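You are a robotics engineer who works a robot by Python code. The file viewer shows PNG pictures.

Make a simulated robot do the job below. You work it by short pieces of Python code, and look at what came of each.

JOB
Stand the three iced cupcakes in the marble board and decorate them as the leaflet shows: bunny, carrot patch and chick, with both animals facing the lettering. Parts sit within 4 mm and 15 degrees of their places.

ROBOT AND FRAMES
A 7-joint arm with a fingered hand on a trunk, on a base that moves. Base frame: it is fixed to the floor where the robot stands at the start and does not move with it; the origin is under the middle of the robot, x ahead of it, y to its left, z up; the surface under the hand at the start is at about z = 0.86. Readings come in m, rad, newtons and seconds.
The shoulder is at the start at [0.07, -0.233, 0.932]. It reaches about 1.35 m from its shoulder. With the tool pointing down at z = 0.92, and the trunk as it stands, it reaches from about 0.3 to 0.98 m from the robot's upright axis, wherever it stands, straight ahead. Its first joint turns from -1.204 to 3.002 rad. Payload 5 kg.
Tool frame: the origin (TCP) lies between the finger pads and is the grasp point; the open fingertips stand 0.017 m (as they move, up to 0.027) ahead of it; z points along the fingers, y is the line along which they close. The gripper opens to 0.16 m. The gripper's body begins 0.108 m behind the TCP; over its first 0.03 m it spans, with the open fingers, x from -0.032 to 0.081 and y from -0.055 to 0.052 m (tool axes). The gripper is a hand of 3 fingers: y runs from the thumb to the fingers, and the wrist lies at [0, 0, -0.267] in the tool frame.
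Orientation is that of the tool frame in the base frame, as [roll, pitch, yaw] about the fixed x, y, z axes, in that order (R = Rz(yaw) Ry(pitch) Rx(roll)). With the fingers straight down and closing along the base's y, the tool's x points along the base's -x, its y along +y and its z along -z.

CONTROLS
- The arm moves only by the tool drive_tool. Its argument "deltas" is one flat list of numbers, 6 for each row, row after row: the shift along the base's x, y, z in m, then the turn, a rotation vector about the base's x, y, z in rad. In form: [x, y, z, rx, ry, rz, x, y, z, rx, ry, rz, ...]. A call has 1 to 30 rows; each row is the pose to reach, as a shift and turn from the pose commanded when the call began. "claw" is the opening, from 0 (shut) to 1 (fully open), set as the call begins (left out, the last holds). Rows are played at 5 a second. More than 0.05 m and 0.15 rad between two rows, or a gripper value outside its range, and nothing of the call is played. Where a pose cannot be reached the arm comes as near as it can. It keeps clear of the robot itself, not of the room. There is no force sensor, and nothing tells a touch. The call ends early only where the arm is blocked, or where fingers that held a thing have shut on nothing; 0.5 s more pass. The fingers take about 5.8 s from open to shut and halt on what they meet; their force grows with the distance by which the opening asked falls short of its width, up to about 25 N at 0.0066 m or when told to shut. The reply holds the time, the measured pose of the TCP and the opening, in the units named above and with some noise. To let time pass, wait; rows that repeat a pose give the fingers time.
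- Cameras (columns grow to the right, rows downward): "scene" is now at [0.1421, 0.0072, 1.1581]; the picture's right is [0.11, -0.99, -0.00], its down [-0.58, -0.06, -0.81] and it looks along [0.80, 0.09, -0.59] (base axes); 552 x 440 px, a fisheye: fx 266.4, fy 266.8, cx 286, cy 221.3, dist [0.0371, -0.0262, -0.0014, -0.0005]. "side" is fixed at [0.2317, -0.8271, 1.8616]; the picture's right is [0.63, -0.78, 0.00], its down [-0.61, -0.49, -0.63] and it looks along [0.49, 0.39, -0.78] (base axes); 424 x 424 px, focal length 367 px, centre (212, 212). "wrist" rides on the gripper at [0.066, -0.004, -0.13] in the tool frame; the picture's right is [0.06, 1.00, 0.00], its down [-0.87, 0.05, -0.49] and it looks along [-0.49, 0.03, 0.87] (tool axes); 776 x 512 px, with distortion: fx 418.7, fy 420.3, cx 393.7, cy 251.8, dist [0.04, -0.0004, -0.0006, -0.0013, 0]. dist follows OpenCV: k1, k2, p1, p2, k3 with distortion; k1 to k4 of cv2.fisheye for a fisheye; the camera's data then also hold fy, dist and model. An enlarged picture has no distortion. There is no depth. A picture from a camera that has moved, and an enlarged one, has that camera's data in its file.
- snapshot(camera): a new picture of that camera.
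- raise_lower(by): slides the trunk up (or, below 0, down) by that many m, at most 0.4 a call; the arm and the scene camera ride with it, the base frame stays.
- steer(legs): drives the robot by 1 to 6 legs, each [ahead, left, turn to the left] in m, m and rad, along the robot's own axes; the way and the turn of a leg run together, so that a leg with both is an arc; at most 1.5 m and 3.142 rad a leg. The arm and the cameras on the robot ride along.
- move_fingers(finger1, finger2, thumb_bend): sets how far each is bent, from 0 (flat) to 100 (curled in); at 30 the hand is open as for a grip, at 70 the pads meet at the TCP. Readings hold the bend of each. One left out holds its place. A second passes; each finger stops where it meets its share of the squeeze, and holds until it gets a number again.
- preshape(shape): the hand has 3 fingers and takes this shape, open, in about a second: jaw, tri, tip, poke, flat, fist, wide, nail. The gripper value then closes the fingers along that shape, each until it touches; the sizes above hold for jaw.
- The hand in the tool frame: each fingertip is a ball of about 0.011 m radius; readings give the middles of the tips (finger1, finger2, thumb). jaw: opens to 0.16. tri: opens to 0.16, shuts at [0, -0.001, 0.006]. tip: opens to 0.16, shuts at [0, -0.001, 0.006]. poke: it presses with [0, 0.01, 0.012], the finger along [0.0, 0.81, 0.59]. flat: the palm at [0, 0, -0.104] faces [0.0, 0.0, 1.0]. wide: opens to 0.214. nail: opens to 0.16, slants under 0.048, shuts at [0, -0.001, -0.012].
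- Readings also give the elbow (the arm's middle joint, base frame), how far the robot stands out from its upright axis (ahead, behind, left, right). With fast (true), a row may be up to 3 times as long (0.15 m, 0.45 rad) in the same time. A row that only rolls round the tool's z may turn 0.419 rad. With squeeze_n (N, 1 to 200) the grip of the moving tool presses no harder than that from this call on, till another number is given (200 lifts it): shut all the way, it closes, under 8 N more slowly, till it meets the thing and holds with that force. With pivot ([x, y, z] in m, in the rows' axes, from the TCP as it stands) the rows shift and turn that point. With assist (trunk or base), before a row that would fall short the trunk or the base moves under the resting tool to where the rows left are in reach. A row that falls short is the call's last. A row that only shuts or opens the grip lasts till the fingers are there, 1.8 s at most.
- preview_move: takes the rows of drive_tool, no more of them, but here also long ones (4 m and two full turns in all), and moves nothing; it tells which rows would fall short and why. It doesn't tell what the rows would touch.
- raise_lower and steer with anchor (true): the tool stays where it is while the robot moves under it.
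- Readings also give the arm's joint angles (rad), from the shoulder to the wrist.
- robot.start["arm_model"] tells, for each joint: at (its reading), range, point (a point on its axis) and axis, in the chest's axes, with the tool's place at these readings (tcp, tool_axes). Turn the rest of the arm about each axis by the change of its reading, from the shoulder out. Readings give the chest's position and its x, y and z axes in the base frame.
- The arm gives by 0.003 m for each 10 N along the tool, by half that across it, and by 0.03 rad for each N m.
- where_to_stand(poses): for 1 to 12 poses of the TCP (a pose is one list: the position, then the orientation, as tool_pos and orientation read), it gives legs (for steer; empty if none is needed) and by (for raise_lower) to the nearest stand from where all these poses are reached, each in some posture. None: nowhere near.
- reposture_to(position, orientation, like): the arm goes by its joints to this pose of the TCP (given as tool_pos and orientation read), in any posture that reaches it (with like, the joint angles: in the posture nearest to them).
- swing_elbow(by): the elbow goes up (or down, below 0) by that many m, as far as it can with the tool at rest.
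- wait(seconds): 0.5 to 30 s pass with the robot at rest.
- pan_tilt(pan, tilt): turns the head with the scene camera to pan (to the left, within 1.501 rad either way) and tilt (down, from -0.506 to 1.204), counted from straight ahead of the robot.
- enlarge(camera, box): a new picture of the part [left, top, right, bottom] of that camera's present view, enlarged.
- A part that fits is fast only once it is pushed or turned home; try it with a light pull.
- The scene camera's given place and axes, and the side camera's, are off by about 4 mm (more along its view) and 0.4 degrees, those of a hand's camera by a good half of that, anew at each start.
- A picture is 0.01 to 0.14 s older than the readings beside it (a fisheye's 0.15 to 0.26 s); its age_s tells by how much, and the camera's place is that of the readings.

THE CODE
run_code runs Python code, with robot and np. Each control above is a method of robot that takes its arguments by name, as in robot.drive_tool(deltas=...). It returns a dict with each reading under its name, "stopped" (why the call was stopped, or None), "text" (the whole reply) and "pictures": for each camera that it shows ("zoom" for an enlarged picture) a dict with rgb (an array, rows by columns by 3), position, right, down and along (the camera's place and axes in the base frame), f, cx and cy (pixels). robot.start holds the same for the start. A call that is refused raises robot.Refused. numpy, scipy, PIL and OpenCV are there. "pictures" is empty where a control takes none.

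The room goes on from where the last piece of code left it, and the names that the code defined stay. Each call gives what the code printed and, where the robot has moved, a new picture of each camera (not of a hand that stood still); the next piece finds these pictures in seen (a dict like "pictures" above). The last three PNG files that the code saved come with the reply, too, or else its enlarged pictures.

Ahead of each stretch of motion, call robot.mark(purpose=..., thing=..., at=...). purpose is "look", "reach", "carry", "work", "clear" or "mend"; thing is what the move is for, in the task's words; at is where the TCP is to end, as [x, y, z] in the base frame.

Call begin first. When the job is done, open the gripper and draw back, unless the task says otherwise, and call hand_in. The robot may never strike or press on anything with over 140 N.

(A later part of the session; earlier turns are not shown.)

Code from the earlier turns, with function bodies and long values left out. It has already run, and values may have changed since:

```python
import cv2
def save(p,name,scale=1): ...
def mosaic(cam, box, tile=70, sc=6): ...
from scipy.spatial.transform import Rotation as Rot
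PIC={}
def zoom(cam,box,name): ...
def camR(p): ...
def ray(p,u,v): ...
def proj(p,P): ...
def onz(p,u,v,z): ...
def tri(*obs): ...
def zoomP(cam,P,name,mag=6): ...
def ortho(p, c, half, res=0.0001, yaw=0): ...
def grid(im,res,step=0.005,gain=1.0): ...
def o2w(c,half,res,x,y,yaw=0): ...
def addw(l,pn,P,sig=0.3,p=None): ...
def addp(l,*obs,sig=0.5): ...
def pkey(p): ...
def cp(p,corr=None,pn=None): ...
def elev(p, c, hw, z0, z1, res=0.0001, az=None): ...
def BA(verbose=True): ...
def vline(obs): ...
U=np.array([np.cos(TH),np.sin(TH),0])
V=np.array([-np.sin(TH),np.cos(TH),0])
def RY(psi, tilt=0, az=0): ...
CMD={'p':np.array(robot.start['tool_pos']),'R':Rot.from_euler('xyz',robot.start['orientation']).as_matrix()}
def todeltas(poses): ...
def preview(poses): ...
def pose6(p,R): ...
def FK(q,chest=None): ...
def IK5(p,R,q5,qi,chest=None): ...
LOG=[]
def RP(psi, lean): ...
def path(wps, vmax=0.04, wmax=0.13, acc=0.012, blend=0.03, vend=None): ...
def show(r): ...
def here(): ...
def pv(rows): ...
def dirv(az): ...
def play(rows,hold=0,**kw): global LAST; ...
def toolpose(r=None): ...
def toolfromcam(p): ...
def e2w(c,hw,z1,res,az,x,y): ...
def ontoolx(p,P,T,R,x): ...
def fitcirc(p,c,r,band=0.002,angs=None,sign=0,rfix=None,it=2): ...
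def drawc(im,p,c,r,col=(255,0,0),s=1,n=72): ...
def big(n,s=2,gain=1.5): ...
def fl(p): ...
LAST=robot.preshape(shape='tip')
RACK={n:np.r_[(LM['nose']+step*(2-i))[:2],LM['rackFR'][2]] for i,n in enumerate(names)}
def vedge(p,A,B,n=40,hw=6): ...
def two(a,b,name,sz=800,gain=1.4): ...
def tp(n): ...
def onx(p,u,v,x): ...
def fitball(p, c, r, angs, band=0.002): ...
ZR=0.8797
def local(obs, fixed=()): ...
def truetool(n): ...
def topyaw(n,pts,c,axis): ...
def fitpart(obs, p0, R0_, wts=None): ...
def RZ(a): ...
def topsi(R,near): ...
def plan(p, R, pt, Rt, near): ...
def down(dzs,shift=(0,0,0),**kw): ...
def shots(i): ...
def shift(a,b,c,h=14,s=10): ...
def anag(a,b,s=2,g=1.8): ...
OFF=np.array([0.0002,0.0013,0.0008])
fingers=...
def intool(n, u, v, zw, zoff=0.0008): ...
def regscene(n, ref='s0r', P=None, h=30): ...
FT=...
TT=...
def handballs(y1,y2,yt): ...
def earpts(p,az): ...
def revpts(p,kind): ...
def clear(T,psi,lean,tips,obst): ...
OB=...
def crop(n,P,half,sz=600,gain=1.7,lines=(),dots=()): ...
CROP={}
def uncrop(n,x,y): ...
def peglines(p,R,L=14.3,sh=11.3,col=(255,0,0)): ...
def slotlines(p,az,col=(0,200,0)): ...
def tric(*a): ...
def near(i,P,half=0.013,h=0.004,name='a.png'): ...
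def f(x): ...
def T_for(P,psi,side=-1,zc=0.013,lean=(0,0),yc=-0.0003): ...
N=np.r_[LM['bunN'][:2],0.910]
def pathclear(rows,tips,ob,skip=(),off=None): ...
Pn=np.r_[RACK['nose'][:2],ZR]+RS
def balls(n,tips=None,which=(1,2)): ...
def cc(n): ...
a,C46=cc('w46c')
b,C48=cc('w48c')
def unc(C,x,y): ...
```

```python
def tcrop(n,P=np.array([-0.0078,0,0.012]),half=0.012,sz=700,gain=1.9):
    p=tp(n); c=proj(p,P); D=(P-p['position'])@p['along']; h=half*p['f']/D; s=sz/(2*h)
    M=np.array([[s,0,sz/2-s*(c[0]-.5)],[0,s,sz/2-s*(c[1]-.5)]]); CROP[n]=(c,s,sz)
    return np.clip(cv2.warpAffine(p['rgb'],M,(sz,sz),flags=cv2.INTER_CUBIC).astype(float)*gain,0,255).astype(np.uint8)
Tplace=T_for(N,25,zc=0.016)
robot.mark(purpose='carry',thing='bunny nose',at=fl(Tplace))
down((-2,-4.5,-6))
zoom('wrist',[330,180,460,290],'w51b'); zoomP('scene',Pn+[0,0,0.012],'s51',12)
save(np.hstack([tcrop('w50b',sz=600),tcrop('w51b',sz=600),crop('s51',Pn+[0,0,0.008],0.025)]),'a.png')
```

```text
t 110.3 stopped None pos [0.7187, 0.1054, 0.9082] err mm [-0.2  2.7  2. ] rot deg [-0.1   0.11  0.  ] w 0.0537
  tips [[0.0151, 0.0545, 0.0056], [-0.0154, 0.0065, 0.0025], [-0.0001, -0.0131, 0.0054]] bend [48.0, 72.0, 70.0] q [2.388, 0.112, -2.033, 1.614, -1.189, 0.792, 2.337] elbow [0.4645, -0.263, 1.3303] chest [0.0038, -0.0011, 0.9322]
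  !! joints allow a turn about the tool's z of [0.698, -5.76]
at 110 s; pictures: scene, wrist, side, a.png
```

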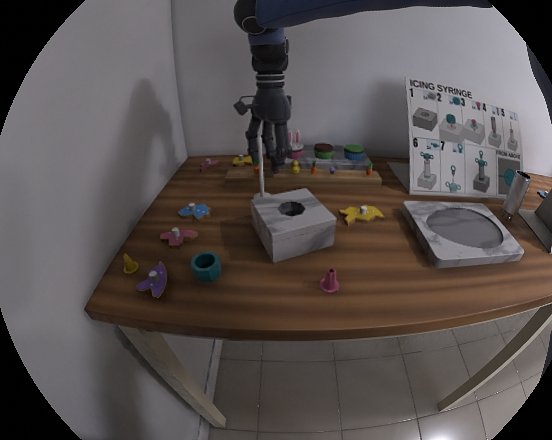

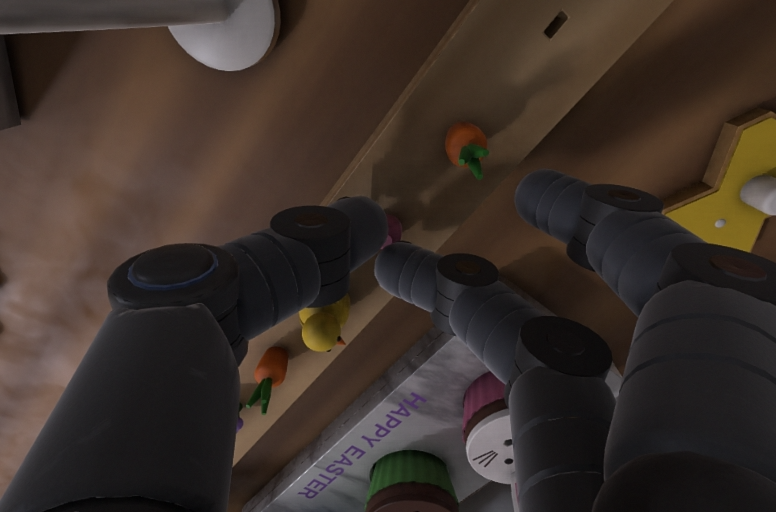

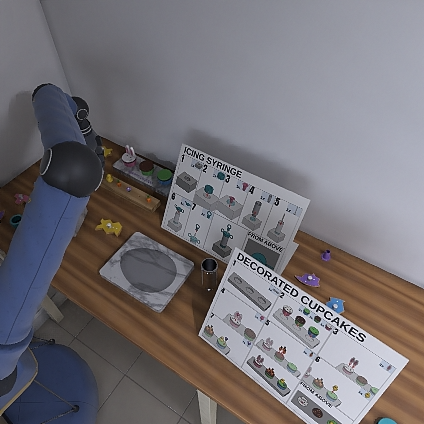

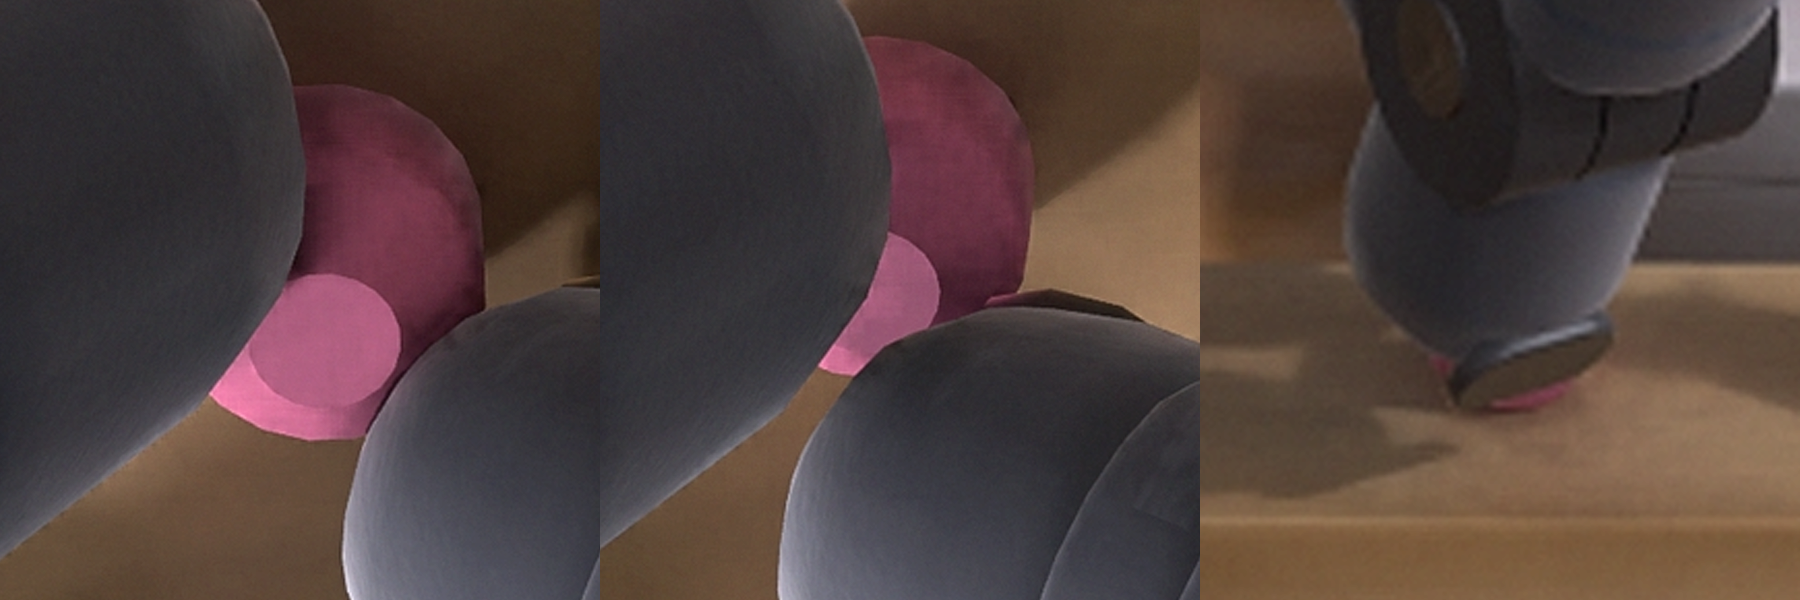

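```python
print([(n,round(p['f'])) for n,p in PIC.items() if p['cam']=='scene'])
print(FT,TT)
print(list(PIC['s51'].keys()))
for c,r in LOG: print(r['t'],np.round(c['p'],3),np.round(topsi(c['R'],0)[0]),r['bend'],r['shape'])
```

```text
[('s0r', 778), ('s0brown', 1312), ('s0left', 355), ('s0bun', 1626), ('s0grn', 1436), ('s0hL', 1476), ('s0hM', 1443), ('s0hR', 1392), ('s0hand', 655), ('SC0', 266), ('s0earL', 1957), ('s0car1', 1988), ('s0nose', 2012), ('s0chick', 2012), ('s0car2', 1988), ('s0flower', 1957), ('s0earR', 1898), ('s0car3', 1817), ('s1hand', 404), ('s3', 897), ('s4', 1439), ('s5', 1454), ('s6', 256), ('s6bun', 1681), ('s8', 1518), ('s9', 1399), ('s10', 1422), ('s14', 1351), ('s15', 1369), ('s16', 622), ('s16G', 1603), ('s16B', 1644), ('s17', 944), ('s17b', 1769), ('s19', 2059), ('s20', 2059), ('s21', 2059), ('s22', 2059), ('s23', 2059), ('s24', 2059), ('s25', 2059), ('s27', 2059), ('s28', 2059), ('s29', 2059), ('s30', 2059), ('s31', 2059), ('s32', 2059), ('s33', 2059), ('s34', 2059), ('s35', 2059), ('s37', 2059), ('s38', 2059), ('s39', 2059), ('s40', 2059), ('s41', 2059), ('s42', 2059), ('s43', 2059), ('s44', 2059), ('s45', 2059), ('s46', 2059), ('s46c', 1496), ('s47', 2059), ('s47b', 2059), ('s48', 2059), ('s49', 2059), ('s50', 2059), ('s51', 2059)]
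[[ 0.0105  0.047  -0.051   0.03   -0.013 ]
 [ 0.022   0.054  -0.052   0.04   -0.014 ]
 [ 0.044   0.066  -0.054   0.059  -0.0145]
 [ 0.06    0.068  -0.055   0.069  -0.016 ]
 [ 0.0905  0.068  -0.056   0.085  -0.018 ]] [[ 0.008   0.0455 -0.054   0.021  -0.018 ]
 [ 0.0238  0.0555 -0.055   0.0345 -0.0185]
 [ 0.046   0.069  -0.056   0.0526 -0.0174]
 [ 0.092   0.069  -0.056   0.087  -0.018 ]]
['position', 'right', 'down', 'along', 'f', 'cx', 'cy', 'age_s', 'rgb', 'cam', 'read']
3.2 [ 0.483 -0.101  0.965] -40.0 [53.0, 53.0, 53.0] jaw
4.9 [ 0.483 -0.102  0.895] -45.0 [53.0, 53.0, 53.0] jaw
6.4 [ 0.483 -0.102  0.895] -45.0 [59.0, 59.0, 59.0] jaw
10.2 [0.844 0.064 0.932] 34.0 [59.0, 59.0, 59.0] jaw
11.7 [0.847 0.063 0.901] 34.0 [59.0, 59.0, 59.0] jaw
12.4 [0.847 0.063 0.904] 34.0 [57.0, 58.0, 58.0] jaw
15.4 [0.691 0.314 0.945] 85.0 [53.0, 53.0, 53.0] jaw
16.8 [0.691 0.313 0.895] 85.0 [53.0, 53.0, 53.0] jaw
18.4 [0.691 0.313 0.895] 85.0 [58.0, 59.0, 59.0] jaw
22.0 [ 0.854 -0.022  0.93 ] 52.0 [58.0, 59.0, 59.0] jaw
23.6 [ 0.854 -0.021  0.904] 52.0 [58.0, 59.0, 59.0] jaw
24.8 [ 0.854 -0.021  0.904] 52.0 [55.0, 55.0, 55.0] jaw
29.1 [ 0.404 -0.124  0.94 ] -41.0 [53.0, 53.0, 53.0] jaw
30.5 [ 0.404 -0.124  0.895] -41.0 [53.0, 53.0, 53.0] jaw
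32.2 [ 0.404 -0.124  0.895] -41.0 [58.0, 58.0, 59.0] jaw
36.6 [ 0.862 -0.105  0.931] 48.0 [58.0, 58.0, 59.0] jaw
38.1 [ 0.861 -0.106  0.907] 48.0 [59.0, 58.0, 59.0] jaw
39.3 [ 0.861 -0.106  0.907] 48.0 [55.0, 55.0, 55.0] jaw
42.0 [ 0.785 -0.075  0.99 ] 0.0 [55.0, 55.0, 55.0] jaw
47.7 [ 0.746 -0.086  0.952] -84.0 [64.0, 64.0, 64.0] tip
53.1 [ 0.747 -0.086  0.944] 96.0 [64.0, 64.0, 64.0] tip
54.6 [ 0.746 -0.085  0.905] 96.0 [64.0, 64.0, 64.0] tip
56.1 [ 0.746 -0.085  0.905] 96.0 [69.0, 70.0, 70.0] tip
57.6 [ 0.746 -0.085  0.935] 96.0 [69.0, 71.0, 70.0] tip
63.4 [0.853 0.057 0.958] -101.0 [70.0, 70.0, 70.0] tip
64.5 [0.851 0.055 0.95 ] -105.0 [70.0, 70.0, 70.0] tip
65.6 [0.852 0.055 0.943] -105.0 [70.0, 70.0, 70.0] tip
66.9 [0.852 0.055 0.932] -105.0 [70.0, 71.0, 70.0] tip
67.4 [0.852 0.055 0.93 ] -105.0 [70.0, 71.0, 70.0] tip
68.3 [0.852 0.055 0.935] -105.0 [70.0, 71.0, 70.0] tip
69.3 [0.852 0.055 0.949] -105.0 [70.0, 71.0, 70.0] tip
70.6 [0.852 0.055 0.934] -105.0 [70.0, 71.0, 70.0] tip
71.6 [0.852 0.055 0.929] -105.0 [70.0, 71.0, 70.0] tip
72.5 [0.852 0.055 0.934] -105.0 [70.0, 71.0, 70.0] tip
73.3 [0.852 0.055 0.931] -105.0 [69.0, 71.0, 70.0] tip
74.6 [0.852 0.055 0.931] -105.0 [66.0, 67.0, 65.0] tip
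76.2 [0.837 0.058 0.996] -105.0 [66.0, 66.0, 66.0] tip
82.5 [0.721 0.183 0.949] 130.0 [66.0, 66.0, 66.0] tip
85.3 [0.721 0.182 0.928] 130.0 [49.0, 64.0, 64.0] fingers
86.6 [0.721 0.182 0.906] 130.0 [48.0, 64.0, 64.0] fingers
90.0 [0.721 0.182 0.936] 130.0 [48.0, 69.0, 72.0] fingers
95.4 [0.846 0.081 0.957] -47.0 [48.0, 69.0, 72.0] fingers
97.1 [0.844 0.081 0.946] -46.0 [48.0, 69.0, 72.0] fingers
98.2 [0.844 0.081 0.952] -46.0 [48.0, 69.0, 72.0] fingers
99.1 [0.845 0.08  0.95 ] -46.0 [48.0, 69.0, 72.0] fingers
100.1 [0.845 0.08  0.946] -46.0 [48.0, 69.0, 72.0] fingers
101.6 [0.846 0.08  0.932] -46.0 [48.0, 69.0, 72.0] fingers
105.1 [0.719 0.103 0.909] -50.0 [48.0, 65.0, 65.0] fingers
106.4 [0.72  0.103 0.897] -50.0 [48.0, 65.0, 65.0] fingers
108.3 [0.719 0.103 0.9  ] -50.0 [48.0, 66.0, 69.0] fingers
110.3 [0.719 0.103 0.906] -50.0 [48.0, 72.0, 70.0] fingers
at 110 s; pictures: none, as the robot has not moved
```

```python
print([(n,PIC[n]['read'].get('t') if isinstance(PIC[n]['read'],dict) else PIC[n]['read']) for n in PIC if PIC[n]['cam']=='scene'][18:40])
def tipw(n,i):
    r=PIC[n]['read']; R=Rot.from_euler('xyz',r['orientation']).as_matrix(); return np.array(r['tool_pos'])+R@np.array(r['fingertips'][i]),R
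save(np.vstack([np.hstack([crop(n,tipw(n,i)[0],0.03) for n,i in row]) for row in ((('s16',0),('s16',2),('s0hand',0)),(('s4',0),('s4',2),('s17',2)))]),'a.png')
```

```text
Traceback (most recent call last):
  File "code88", line 1, in <module>
    print([(n,PIC[n]['read'].get('t') if isinstance(PIC[n]['read'],dict) else PIC[n]['read']) for n in PIC if PIC[n]['cam']=='scene'][18:40])
                                                    ~~~~~~^^^^^^^^
KeyError: 'read'
at 110 s; pictures: none, as the robot has not moved
```

```python
print(PIC['s51']['read'] if not isinstance(PIC['s51']['read'],dict) else {k:v for k,v in PIC['s51']['read'].items() if k not in('text','pictures')})
print([n for n in PIC if PIC[n]['cam']=='scene' and 'read' in PIC[n]])
def th(n,sz=450):
    im=PIC[n]['rgb']; s=sz/max(im.shape[:2]); im=cv2.resize(im,None,fx=s,fy=s); o=np.zeros((sz,sz,3),np.uint8); o[:im.shape[0],:im.shape[1]]=np.clip(im*1.7,0,255)[:sz,:sz]; cv2.putText(o,n,(5,20),0,0.7,(255,255,0),2); return o
names=['s0hand','s1hand','s3','s4','s5','s9','s10','s14','s15','s16','s17','s17b']
save(np.vstack([np.hstack([th(n) for n in names[i:i+4]]) for i in(0,4,8)]),'a.png')
```

```text
{'stopped': None, '7.73 times; it has an f, cx and cy of its own': ''}
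['s0r', 's0brown', 's0left', 's0bun', 's0grn', 's0hL', 's0hM', 's0hR', 's0hand', 's0earL', 's0car1', 's0nose', 's0chick', 's0car2', 's0flower', 's0earR', 's0car3', 's1hand', 's3', 's4', 's5', 's6', 's6bun', 's8', 's9', 's10', 's14', 's15', 's16', 's16G', 's16B', 's17', 's17b', 's19', 's20', 's21', 's22', 's23', 's24', 's25', 's27', 's28', 's29', 's30', 's31', 's32', 's33', 's34', 's35', 's37', 's38', 's39', 's40', 's41', 's42', 's43', 's44', 's45', 's46', 's46c', 's47', 's47b', 's48', 's49', 's50', 's51']
at 110 s; pictures: a.png
```

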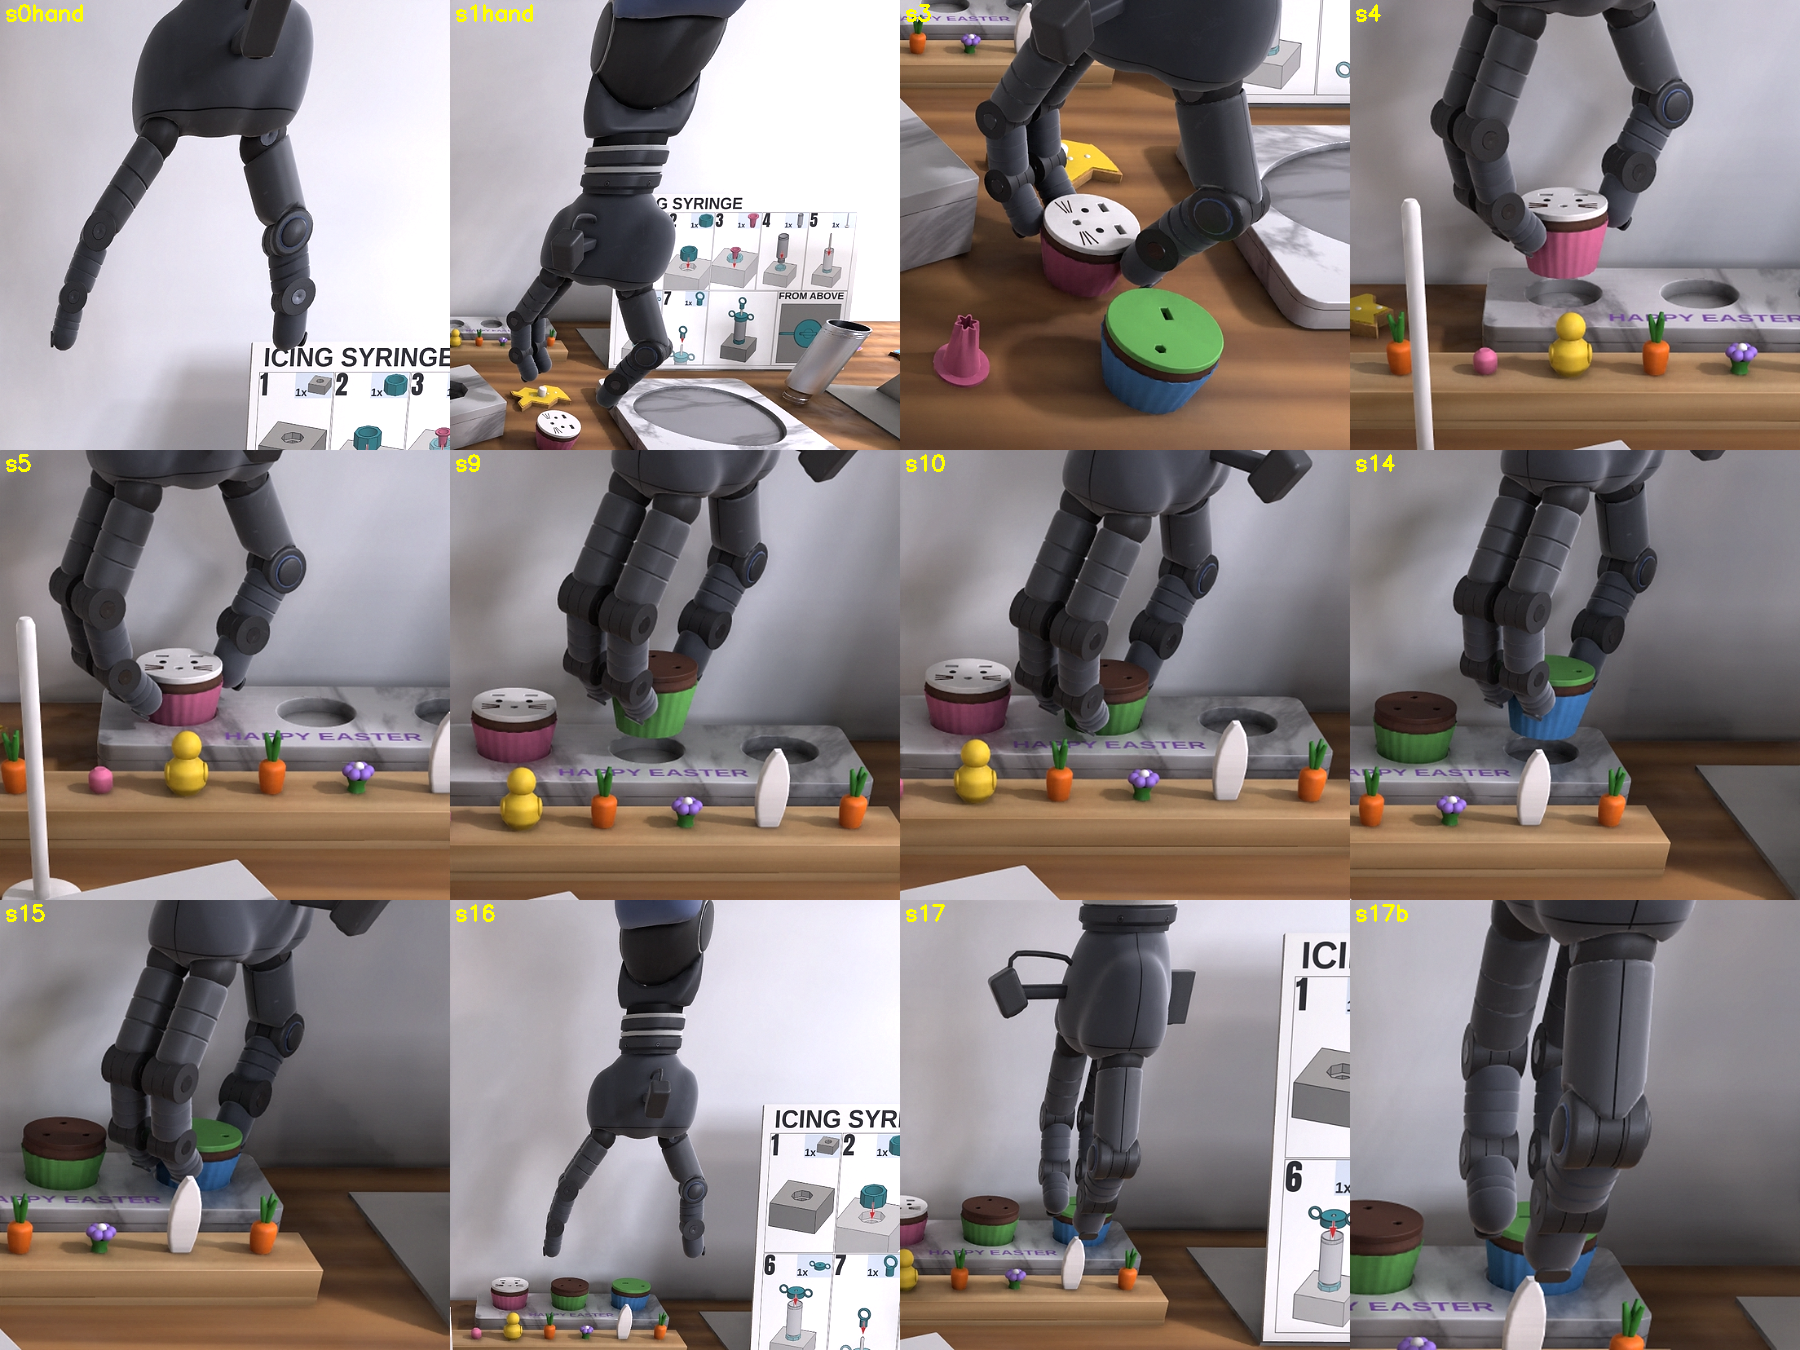

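```python
def pc(n,x,y,h,sz=600,gain=2.2):
    im=PIC[n]['rgb']; k_=max(im.shape[:2])/450; s=sz/(2*h*k_)
    M=np.array([[s,0,sz/2-s*x*k_],[0,s,sz/2-s*y*k_]]); return np.clip(cv2.warpAffine(im,M,(sz,sz),flags=cv2.INTER_CUBIC).astype(float)*gain,0,255).astype(np.uint8)
tw=lambda i:CMD['p']+OFF+CMD['R']@np.array(LAST['fingertips'][i])
zoomP('scene',tw(0),'s51f',12)
save(np.vstack([np.hstack([pc('s0hand',65,322,45),pc('s0hand',292,322,45),crop('s0nose',np.r_[RACK['nose'][:2],ZR+0.006],0.015)]),np.hstack([pc('s17b',200,365,45),pc('s10',185,265,50),crop('s0flower',np.r_[RACK['flower'][:2],ZR+0.006],0.015)])]),'a.png')
```

```text
at 110 s; pictures: a.png
```

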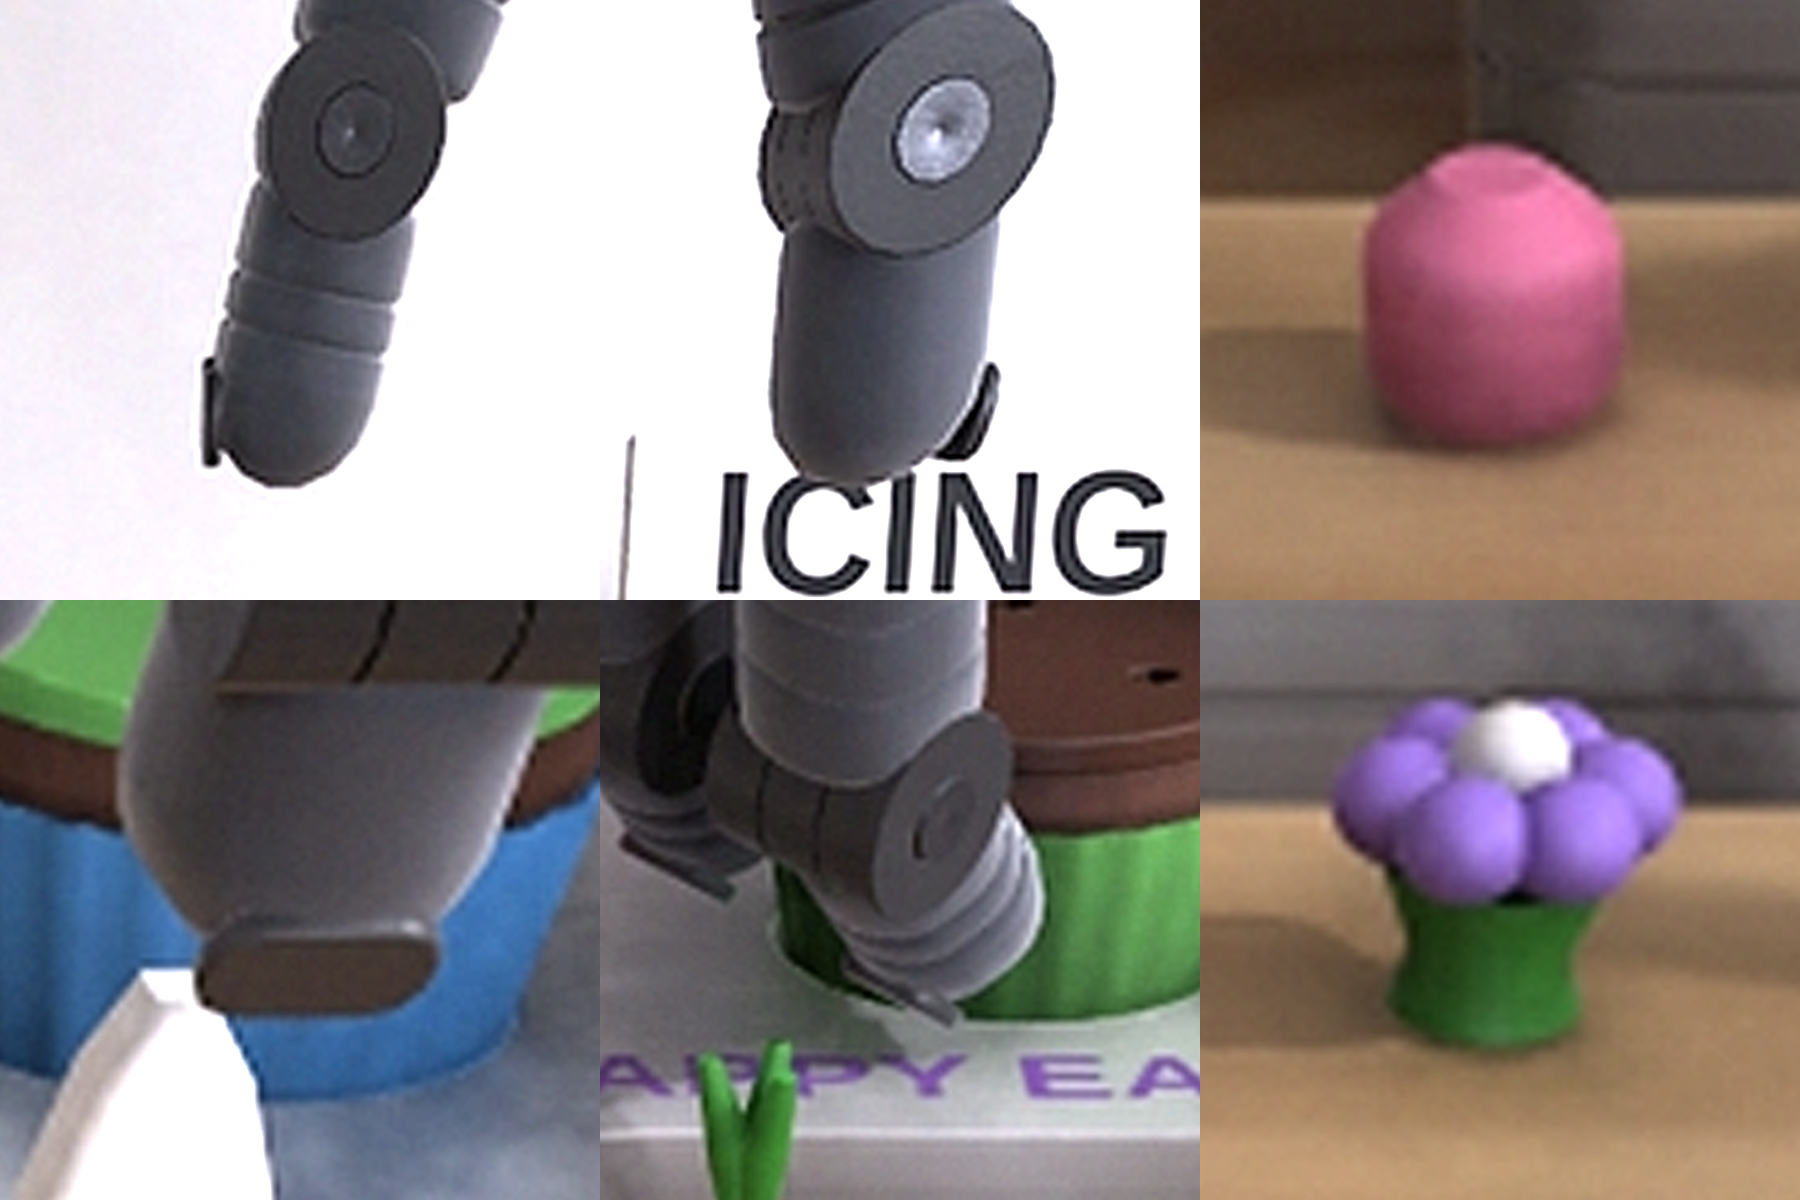

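```python
yf=lambda b:0.0105+0.002*(70-b)
def T_sc(P,psi,zc=0.0117,lean=(0,0),yc=0.0805): return P+[0,0,zc]-RP(psi,lean)@np.array([0,yc,0.0056])
Pn=np.array([0.7235,0.0985,ZR]); OB['nose']=revpts(Pn,'nose')
for ps in (-75,-64,-50,-40,-30):
    print('pick',ps,clear(T_sc(Pn,ps),ps,(0,0),(yf(30),yf(40),0.012),OB),clear(T_sc(Pn,ps),ps,(0,0),(yf(34),yf(36),0.012),OB))
for ps in (-80,-72,-64,-56,-50):
    print('place',ps,clear(T_sc(N,ps),ps,(0,0),(yf(30.5),yf(39.5),0.012),OB),clear(T_sc(N,ps),ps,(0,0),(yf(34),yf(36),0.012),OB))
P_=OB['plunger']; print(P_.min(0),P_.max(0))
sc=seen['scene']; print([ (uv,np.round(onz(PIC['SC0'],*uv,0.859),3)) for uv in ((273,262),(334,244))], [(uv,[np.round(onz(PIC['SC0'],*uv,z),3) for z in (0.90,0.91)]) for uv in ((272,233),(336,218),(306,188),(251,200))])
```

```text
pick -75 {'plunger': (21.1, 'body'), 'car1': (13.1, 'f1distal'), 'chick': (9.0, 'f2distal'), 'nose': (1.5, 'f1distal')} {'plunger': (21.1, 'body'), 'car1': (12.7, 'f1DIP'), 'chick': (9.3, 'f2distal'), 'nose': (-1.3, 'f2distal')}
pick -64 {'plunger': (22.6, 'cam'), 'car1': (10.3, 'f1DIP'), 'chick': (7.3, 'f2distal'), 'nose': (1.5, 'f1distal')} {'plunger': (22.6, 'cam'), 'car1': (11.0, 'f1DIP'), 'chick': (9.6, 'f2DIP'), 'nose': (-1.3, 'f2distal')}
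pick -50 {'plunger': (22.5, 'cam'), 'car1': (9.7, 'f1DIP'), 'chick': (6.4, 'f2distal'), 'nose': (1.5, 'f2distal')} {'plunger': (22.5, 'cam'), 'car1': (12.8, 'f1DIP'), 'chick': (10.9, 'f2DIP'), 'nose': (-1.3, 'f1distal')}
pick -40 {'car1': (11.1, 'f1distal'), 'chick': (6.8, 'f2distal'), 'nose': (1.5, 'f2distal')} {'car1': (16.4, 'f1DIP'), 'chick': (13.3, 'f2distal'), 'nose': (-1.3, 'f1distal')}
pick -30 {'car1': (12.4, 'f1distal'), 'chick': (8.2, 'f2distal'), 'nose': (1.5, 'f2distal')} {'car1': (19.9, 'f1distal'), 'chick': (15.5, 'f2distal'), 'nose': (-1.3, 'f1distal')}
place -80 {'earR': (8.4, 'f1DIP'), 'bunny': (1.4, 'f1distal'), 'earL': (-1.2, 'f1distal'), 'chick': (3.3, 'thdistal')} {'earR': (7.8, 'f2mid'), 'bunny': (1.4, 'f1distal'), 'earL': (5.8, 'f1distal'), 'chick': (3.3, 'thdistal')}
place -72 {'earR': (9.3, 'f2mid'), 'bunny': (1.3, 'f1distal'), 'earL': (1.1, 'f1distal'), 'chick': (9.1, 'thdistal'), 'car2': (17.6, 'thdistal')} {'earR': (5.7, 'f2mid'), 'bunny': (1.4, 'f2distal'), 'earL': (6.7, 'f1DIP'), 'chick': (9.1, 'thdistal'), 'car2': (17.6, 'thdistal')}
place -64 {'earR': (7.0, 'f2mid'), 'bunny': (1.4, 'f2distal'), 'earL': (3.4, 'f1distal'), 'chick': (19.5, 'thdistal'), 'car2': (10.6, 'thdistal')} {'earR': (3.6, 'f2mid'), 'bunny': (1.3, 'f2distal'), 'earL': (7.5, 'f1DIP'), 'chick': (19.5, 'thdistal'), 'car2': (10.6, 'thdistal')}
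place -56 {'earR': (4.5, 'f2DIP'), 'bunny': (1.3, 'f2distal'), 'earL': (5.3, 'f1DIP'), 'car2': (10.2, 'thdistal')} {'earR': (1.6, 'f2mid'), 'bunny': (1.3, 'f1distal'), 'earL': (8.1, 'f2DIP'), 'car2': (10.2, 'thdistal')}
place -50 {'earR': (2.5, 'f2DIP'), 'bunny': (1.4, 'f1distal'), 'earL': (6.3, 'f1DIP'), 'car2': (14.6, 'thdistal')} {'earR': (0.2, 'f2mid'), 'bunny': (1.3, 'f1distal'), 'earL': (8.0, 'f2distal'), 'car2': (14.6, 'thdistal')}
[0.6282 0.1127 0.86  ] [0.6282 0.1127 1.    ]
[((273, 262), array([0.44 , 0.063, 0.859])), ((334, 244), array([ 0.495, -0.035,  0.859]))] [((272, 233), [array([0.463, 0.066, 0.9  ]), array([0.45 , 0.064, 0.91 ])]), ((336, 218), [array([ 0.515, -0.035,  0.9  ]), array([ 0.5  , -0.033,  0.91 ])]), ((306, 188), [array([0.614, 0.021, 0.9  ]), array([0.595, 0.021, 0.91 ])]), ((251, 200), [array([0.556, 0.121, 0.9  ]), array([0.54 , 0.117, 0.91 ])])]
at 110 s; pictures: none, as the robot has not moved
```

```python
_hb0=handballs
def handballs(y1,y2,yt):
    B=_hb0(y1,y2,yt)
    for nm,x,y,TB,sg,k_,z0 in(('f1',0.015,y1,FT,1,1.0,0.006),('f2',-0.015,y2,FT,1,1.0,0.006),('th',0,abs(yt),TT,-1,1.11,0.005)):
        v=[np.interp(y,TB[:,0],TB[:,j]) for j in range(1,5)]; th=np.arctan2(v[2]-y,z0-v[3])
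        for rad,an in((0.0143,47),(0.0125,76),(0.0135,105)):
            a=np.radians(an)-th
            for dx in(-0.0063,0,0.0063): B.append((nm+'nail',np.array([x+dx*k_,sg*(y+k_*rad*np.sin(a)),z0+k_*rad*np.cos(a)]),0))
    return B
def leanv(psi,deg): return deg*dirv(270+psi)[:2]
print(RP(-52,leanv(-52,7))[:,2])
g=np.mgrid[-0.0245:0.0246:0.0007,-0.26:0.12:0.001].reshape(2,-1).T; OB['rack']=Pn+g[:,:1]*U+g[:,1:]*V
def lowest(T,psi,lean,tips):
    B=handballs(*tips); R=RP(psi,lean); out={}
    for n,c,r in B: out[n[:2]]=min(out.get(n[:2],9),round(float((T+R@c)[2]-r),4))
    return out
OB2={k_:v for k_,v in OB.items() if k_!='rack'}; del OB['rack']
for dg in (0,7,10):
  for ps in (-62,-56,-50,-44):
    L=leanv(ps,dg); print('place',dg,ps,clear(T_sc(N,ps,lean=L),ps,L,(yf(31),yf(39),0.012),OB),clear(T_sc(N,ps,lean=L),ps,L,(yf(34),yf(36),0.012),{k_:OB[k_] for k_ in('earL','earR')}))
ps=-52;L=leanv(ps,7)
print('pick',clear(T_sc(Pn,ps,lean=L),ps,L,(yf(30),yf(40),0.012),OB),lowest(T_sc(Pn,ps,lean=L),ps,L,(yf(30),yf(40),0.012)),lowest(T_sc(Pn,ps,lean=L),ps,L,(yf(34),yf(36),0.012)))
```

```text
[ 0.096   0.075  -0.9925]
place 0 -62 {'earR': (5.3, 'f2nail'), 'bunny': (1.3, 'f2nail'), 'earL': (1.3, 'f1nail'), 'chick': (22.4, 'thdistal'), 'car2': (7.5, 'thnail')} {'earL': (6.5, 'f1nail'), 'earR': (0.9, 'f2nail')}
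place 0 -56 {'earR': (3.5, 'f2nail'), 'bunny': (1.4, 'f2distal'), 'earL': (3.1, 'f1nail'), 'car2': (7.3, 'thnail')} {'earL': (5.2, 'f2nail'), 'earR': (0.7, 'f2nail')}
place 0 -50 {'earR': (1.9, 'f2nail'), 'bunny': (0.6, 'f2nail'), 'earL': (4.9, 'f1nail'), 'car2': (11.1, 'thnail')} {'earL': (3.9, 'f2nail'), 'earR': (0.2, 'f2mid')}
place 0 -44 {'earR': (0.4, 'f2DIP'), 'bunny': (1.0, 'f2nail'), 'earL': (7.1, 'f1nail'), 'car2': (20.4, 'thnail')} {'earL': (3.0, 'f2nail'), 'earR': (-1.1, 'f2mid')}
place 7 -62 {'earR': (5.5, 'f2nail'), 'bunny': (0.4, 'f2distal'), 'earL': (0.8, 'f1nail'), 'chick': (19.6, 'thdistal'), 'car2': (3.7, 'thdistal')} {'earL': (6.7, 'f1nail'), 'earR': (0.9, 'f2nail')}
place 7 -56 {'earR': (3.7, 'f2nail'), 'bunny': (0.5, 'f2distal'), 'earL': (2.6, 'f1nail'), 'car2': (4.3, 'thdistal')} {'earL': (5.5, 'f2nail'), 'earR': (0.7, 'f2nail')}
place 7 -50 {'earR': (2.1, 'f2nail'), 'bunny': (0.6, 'f2distal'), 'earL': (4.7, 'f1nail'), 'car2': (8.6, 'thDIP')} {'earL': (4.3, 'f2nail'), 'earR': (1.2, 'f2nail')}
place 7 -44 {'earR': (0.8, 'f2nail'), 'bunny': (0.5, 'f2distal'), 'earL': (7.0, 'f1nail'), 'car2': (14.9, 'thDIP')} {'earL': (3.4, 'f2nail'), 'earR': (-0.1, 'f2distal')}
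place 10 -62 {'earR': (5.6, 'f2nail'), 'bunny': (-0.0, 'f2distal'), 'earL': (0.7, 'f1nail'), 'chick': (18.7, 'thDIP'), 'car2': (0.8, 'thdistal')} {'earL': (6.6, 'f1nail'), 'earR': (0.8, 'f2nail')}
place 10 -56 {'earR': (3.7, 'f2nail'), 'bunny': (0.1, 'f2distal'), 'earL': (2.4, 'f1nail'), 'car2': (1.5, 'thdistal')} {'earL': (5.7, 'f2nail'), 'earR': (0.7, 'f2nail')}
place 10 -50 {'earR': (2.1, 'f2nail'), 'bunny': (0.2, 'f2distal'), 'earL': (4.5, 'f1nail'), 'car2': (3.4, 'thDIP')} {'earL': (4.5, 'f2nail'), 'earR': (1.2, 'f2nail')}
place 10 -44 {'earR': (0.9, 'f2nail'), 'bunny': (0.1, 'f2distal'), 'earL': (6.8, 'f1nail'), 'car2': (12.6, 'thDIP')} {'earL': (3.6, 'f2nail'), 'earR': (-0.1, 'f2distal')}
pick {'plunger': (23.9, 'cam'), 'car1': (10.6, 'f1distal'), 'chick': (6.0, 'f2DIP'), 'nose': (1.3, 'f2distal')} {'f1': 0.882, 'f2': 0.8795, 'th': 0.8652, 'bo': 0.9828, 'ca': 1.0056} {'f1': 0.881, 'f2': 0.8806, 'th': 0.8652, 'bo': 0.9828, 'ca': 1.0056}
at 110 s; pictures: none, as the robot has not moved
```

```python
psiP=-56
Tn=T_sc(Pn,psiP,yc=0.0795)-OFF
p0=CMD['p'].copy()
rows=path([(p0+[0,0,0.018],-51,(0,0)),(Tn+[0,0,0.028],psiP,(0,0)),(Tn+[0,0,0.012],psiP,(0,0))],vmax=0.0068,acc=0.003,blend=[0.012,0.012])
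print(len(rows),Tn)
worst={}
for i,x in enumerate(rows):
    t=1+0.2*(i+1)
    for sp in (0.011,0.014,0.02):
        c=clear(x[:3]+OFF,x[3],x[4:],(min(0.0905,0.0545+sp*t),min(0.0695,0.0065+sp*t),0.012),OB)
        for k_,v in c.items():
            if k_ not in worst or v[0]<worst[k_][0]: worst[k_]=v+(i,)
print(worst); pv(rows)
assert min(v[0] for k_,v in worst.items() if k_!='nose')>4
robot.mark(purpose='mend',thing='bunny nose',at=fl(Tn))
fingers(finger1=30,finger2=40.5)
play(rows,squeeze_n=10)
def nearS(i,P,half=0.015,h=0.004):
    zoomP('wrist',P+[0,0,0.008],'w%s'%i,4.5); zoomP('scene',P+[0,0,0.015],'s%s'%i,12); zoomP('side',P+[0,0,0.02],'d%s'%i,14)
    save(np.vstack([np.hstack([crop(c+str(i),P+[0,0,hh],hf) for c in'wsd']) for hf,hh in((0.04,0.015),(half,h))]),'a.png')
nearS(52,Pn+[0,0,0.005])
```

```text
18 [0.6574 0.0527 0.8962]
{'nose': (3.4, 'f2nail', 17), 'car1': (8.4, 'f1distal', 12), 'chick': (7.5, 'f2distal', 17)}
18 rows: every row is in reach
t 111.8 stopped None pos [0.7186, 0.1053, 0.9077] err mm [-0.3  2.6  1.5] rot deg [-0.13  0.16  0.  ] w 0.0619
  tips [[0.0149, 0.0634, 0.0074], [-0.0152, 0.022, 0.01], [-0.0008, -0.0124, 0.0057]] bend [44.0, 64.0, 70.0] q [2.388, 0.112, -2.033, 1.616, -1.189, 0.792, 2.337] elbow [0.4638, -0.2634, 1.3283] chest [0.0038, -0.0012, 0.9322]
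t 115.9 stopped None pos [0.6568, 0.0535, 0.9093] err mm [-0.6  0.8  1.1] rot deg [-0.22 -0.19 -0.13] w 0.0886
  tips [[0.0145, 0.0907, 0.0059], [-0.0148, 0.0695, 0.0075], [-0.0008, -0.0124, 0.0057]] bend [30.0, 40.0, 70.0] q [2.416, 0.241, -1.967, 1.82, -1.204, 0.744, 2.529] elbow [0.4497, -0.3354, 1.3341] chest [0.0036, -0.0016, 0.9316]
  !! joints allow a turn about the tool's z of [0.524, -5.76]
at 116 s; pictures: scene, wrist, side, a.png
```

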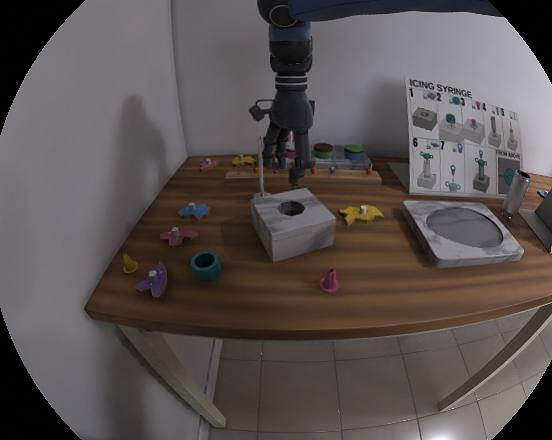

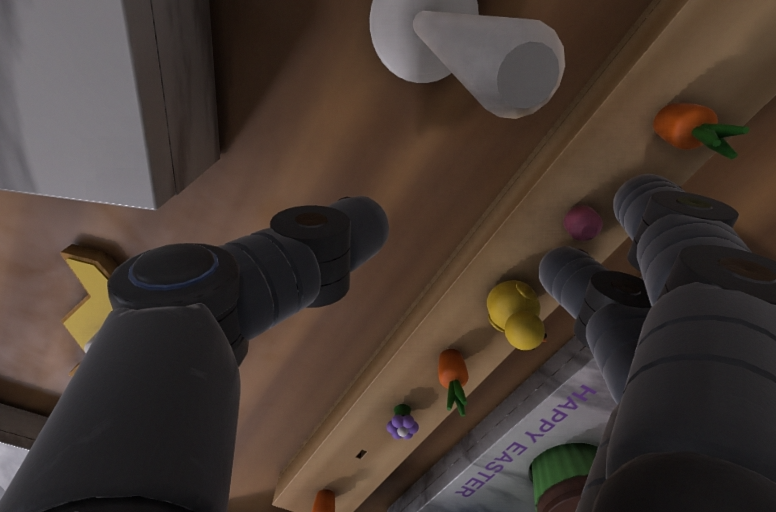

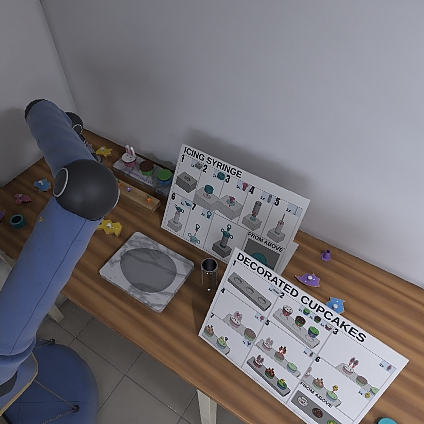

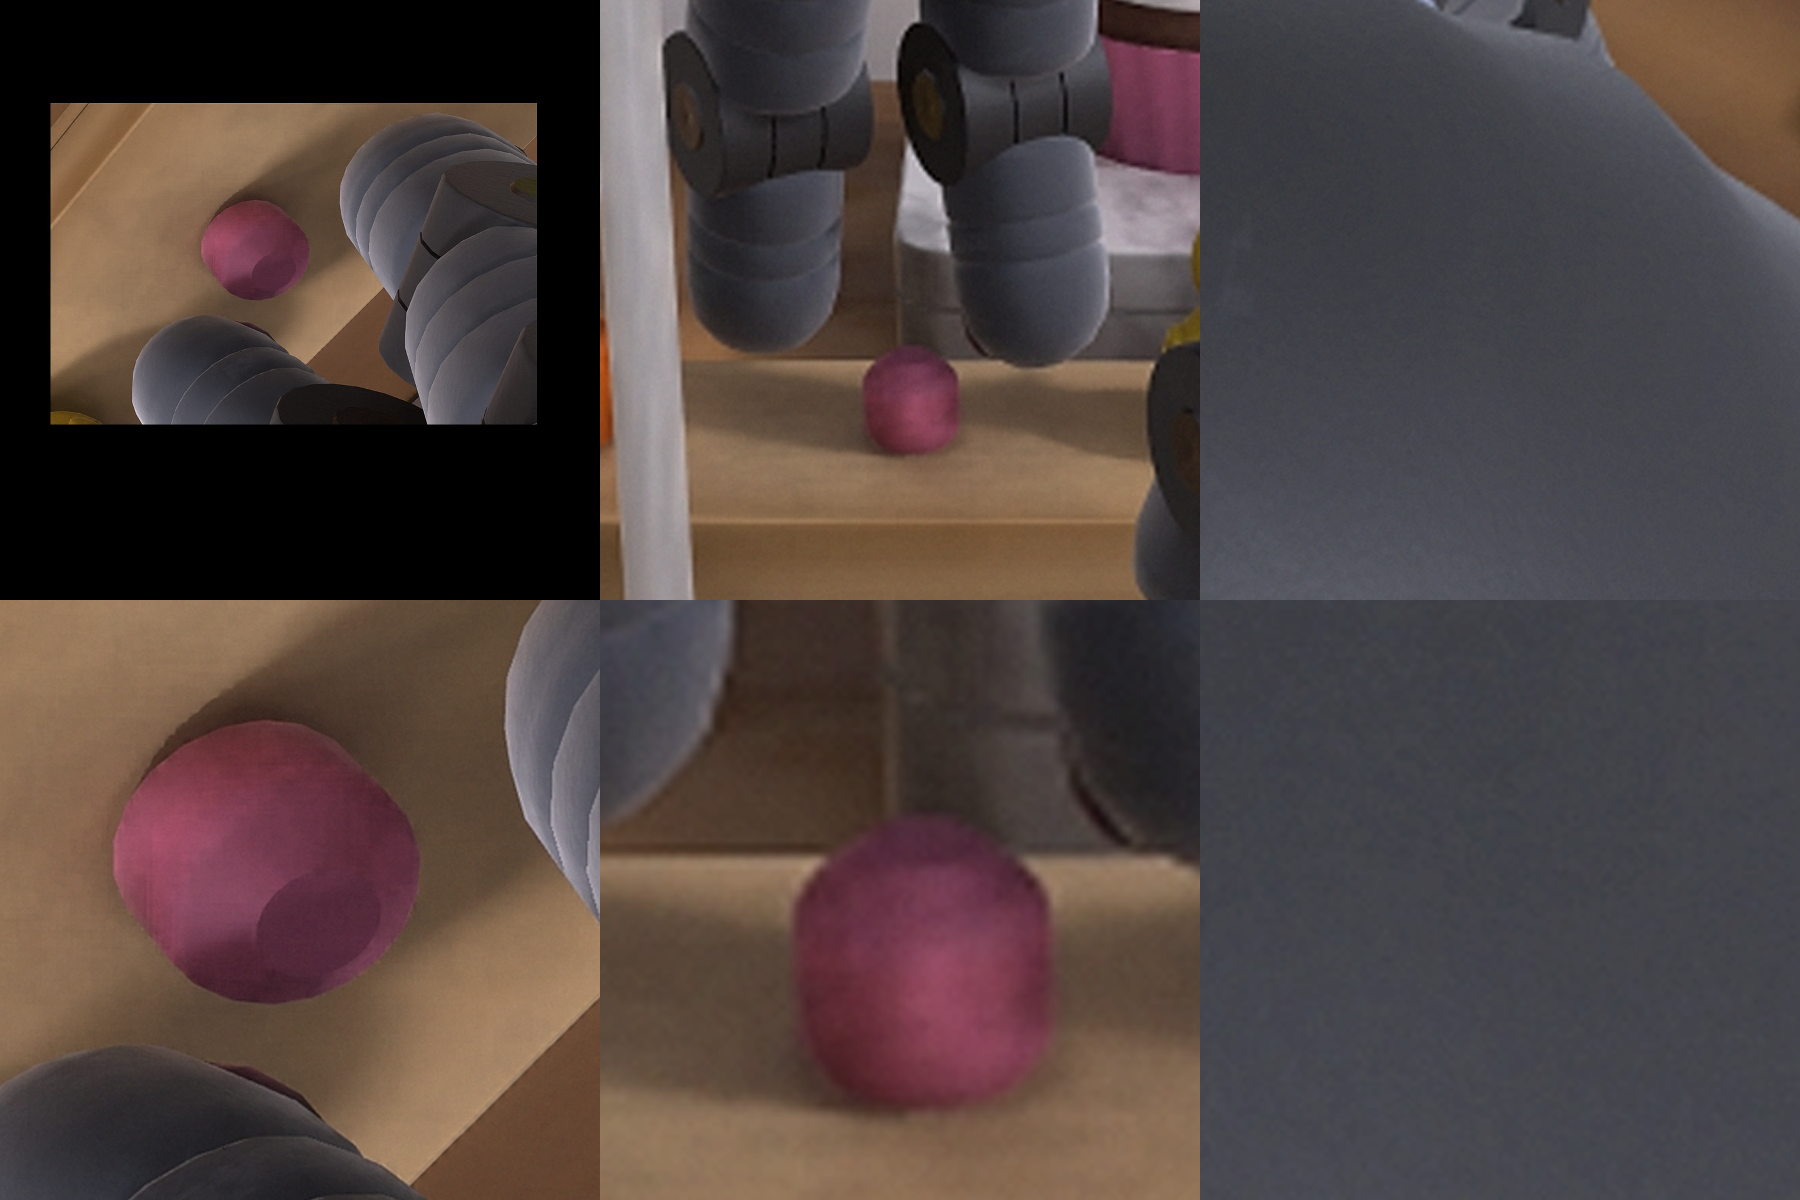

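```python
def ball3(i,wn,sn,wa,sa,r=0.0102):
    c0=CMD['p']+OFF+CMD['R']@np.array(LAST['fingertips'][i]); obs=[]
    c,rr,inl=fitball(tp(wn),LAST['fingertips'][i],r,wa); uv=proj(tp(wn),c); obs.append(('f%d'%i,wn,uv[0],uv[1])); print(' w',round(rr*1e3,2),round(inl,2),end='')
    c,rr,inl=fitball(cp(sn),c0,r,sa,band=0.003); uv=proj(cp(sn),c); obs.append(('f%d'%i,sn,uv[0],uv[1])); print(' s',round(rr*1e3,2),round(inl,2))
    return obs
obs=ball3(0,'w52','s52',np.arange(140,290,3),np.arange(10,175,3))+ball3(1,'w52','s52',np.arange(135,290,3),np.arange(0,170,3))
obs+=[('nt',)+uncrop('w52',318,925),('nt',)+uncrop('s52',926,842)]
X=local(obs); print(X); mid=(X['f0']+X['f1'])/2; print('nose-mid',(X['nt']-mid)*1e3,'spacing',np.linalg.norm(X['f0']-X['f1']))
T_,R_=truetool('w52'); print(T_-CMD['p'],{k_:R_.T@(v-T_) for k_,v in X.items()})
Pp=np.array([0.629,0.113,1.003]); zoomP('scene',Pp+[0,0,0.015],'s52p',6); zoom('wrist',[400,0,620,150],'w52p')
save(np.hstack([crop('s52p',Pp+[0,0,0.015],0.05,sz=800,gain=1.3),crop('w52p',Pp,0.008,sz=800)]),'a.png')
```

```text
w 10.28 0.84 s 10.04 0.64
 w 10.05 0.87 s 10.35 0.72
res mm [0.   0.01 0.03 0.11 0.01 0.06]
{'f0': array([0.7242, 0.1179, 0.9009]), 'f1': array([0.7234, 0.0816, 0.9015]), 'nt': array([0.7241, 0.0979, 0.891 ])}
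nose-mid [  0.263   -1.8486 -10.2256] spacing 0.03630556702271715
[0.0001 0.0023 0.0005] {'f0': array([0.015 , 0.0904, 0.0078]), 'f1': array([-0.0147,  0.0696,  0.0074]), 'nt': array([-0.0015,  0.0792,  0.0178])}
at 116 s; pictures: a.png
```

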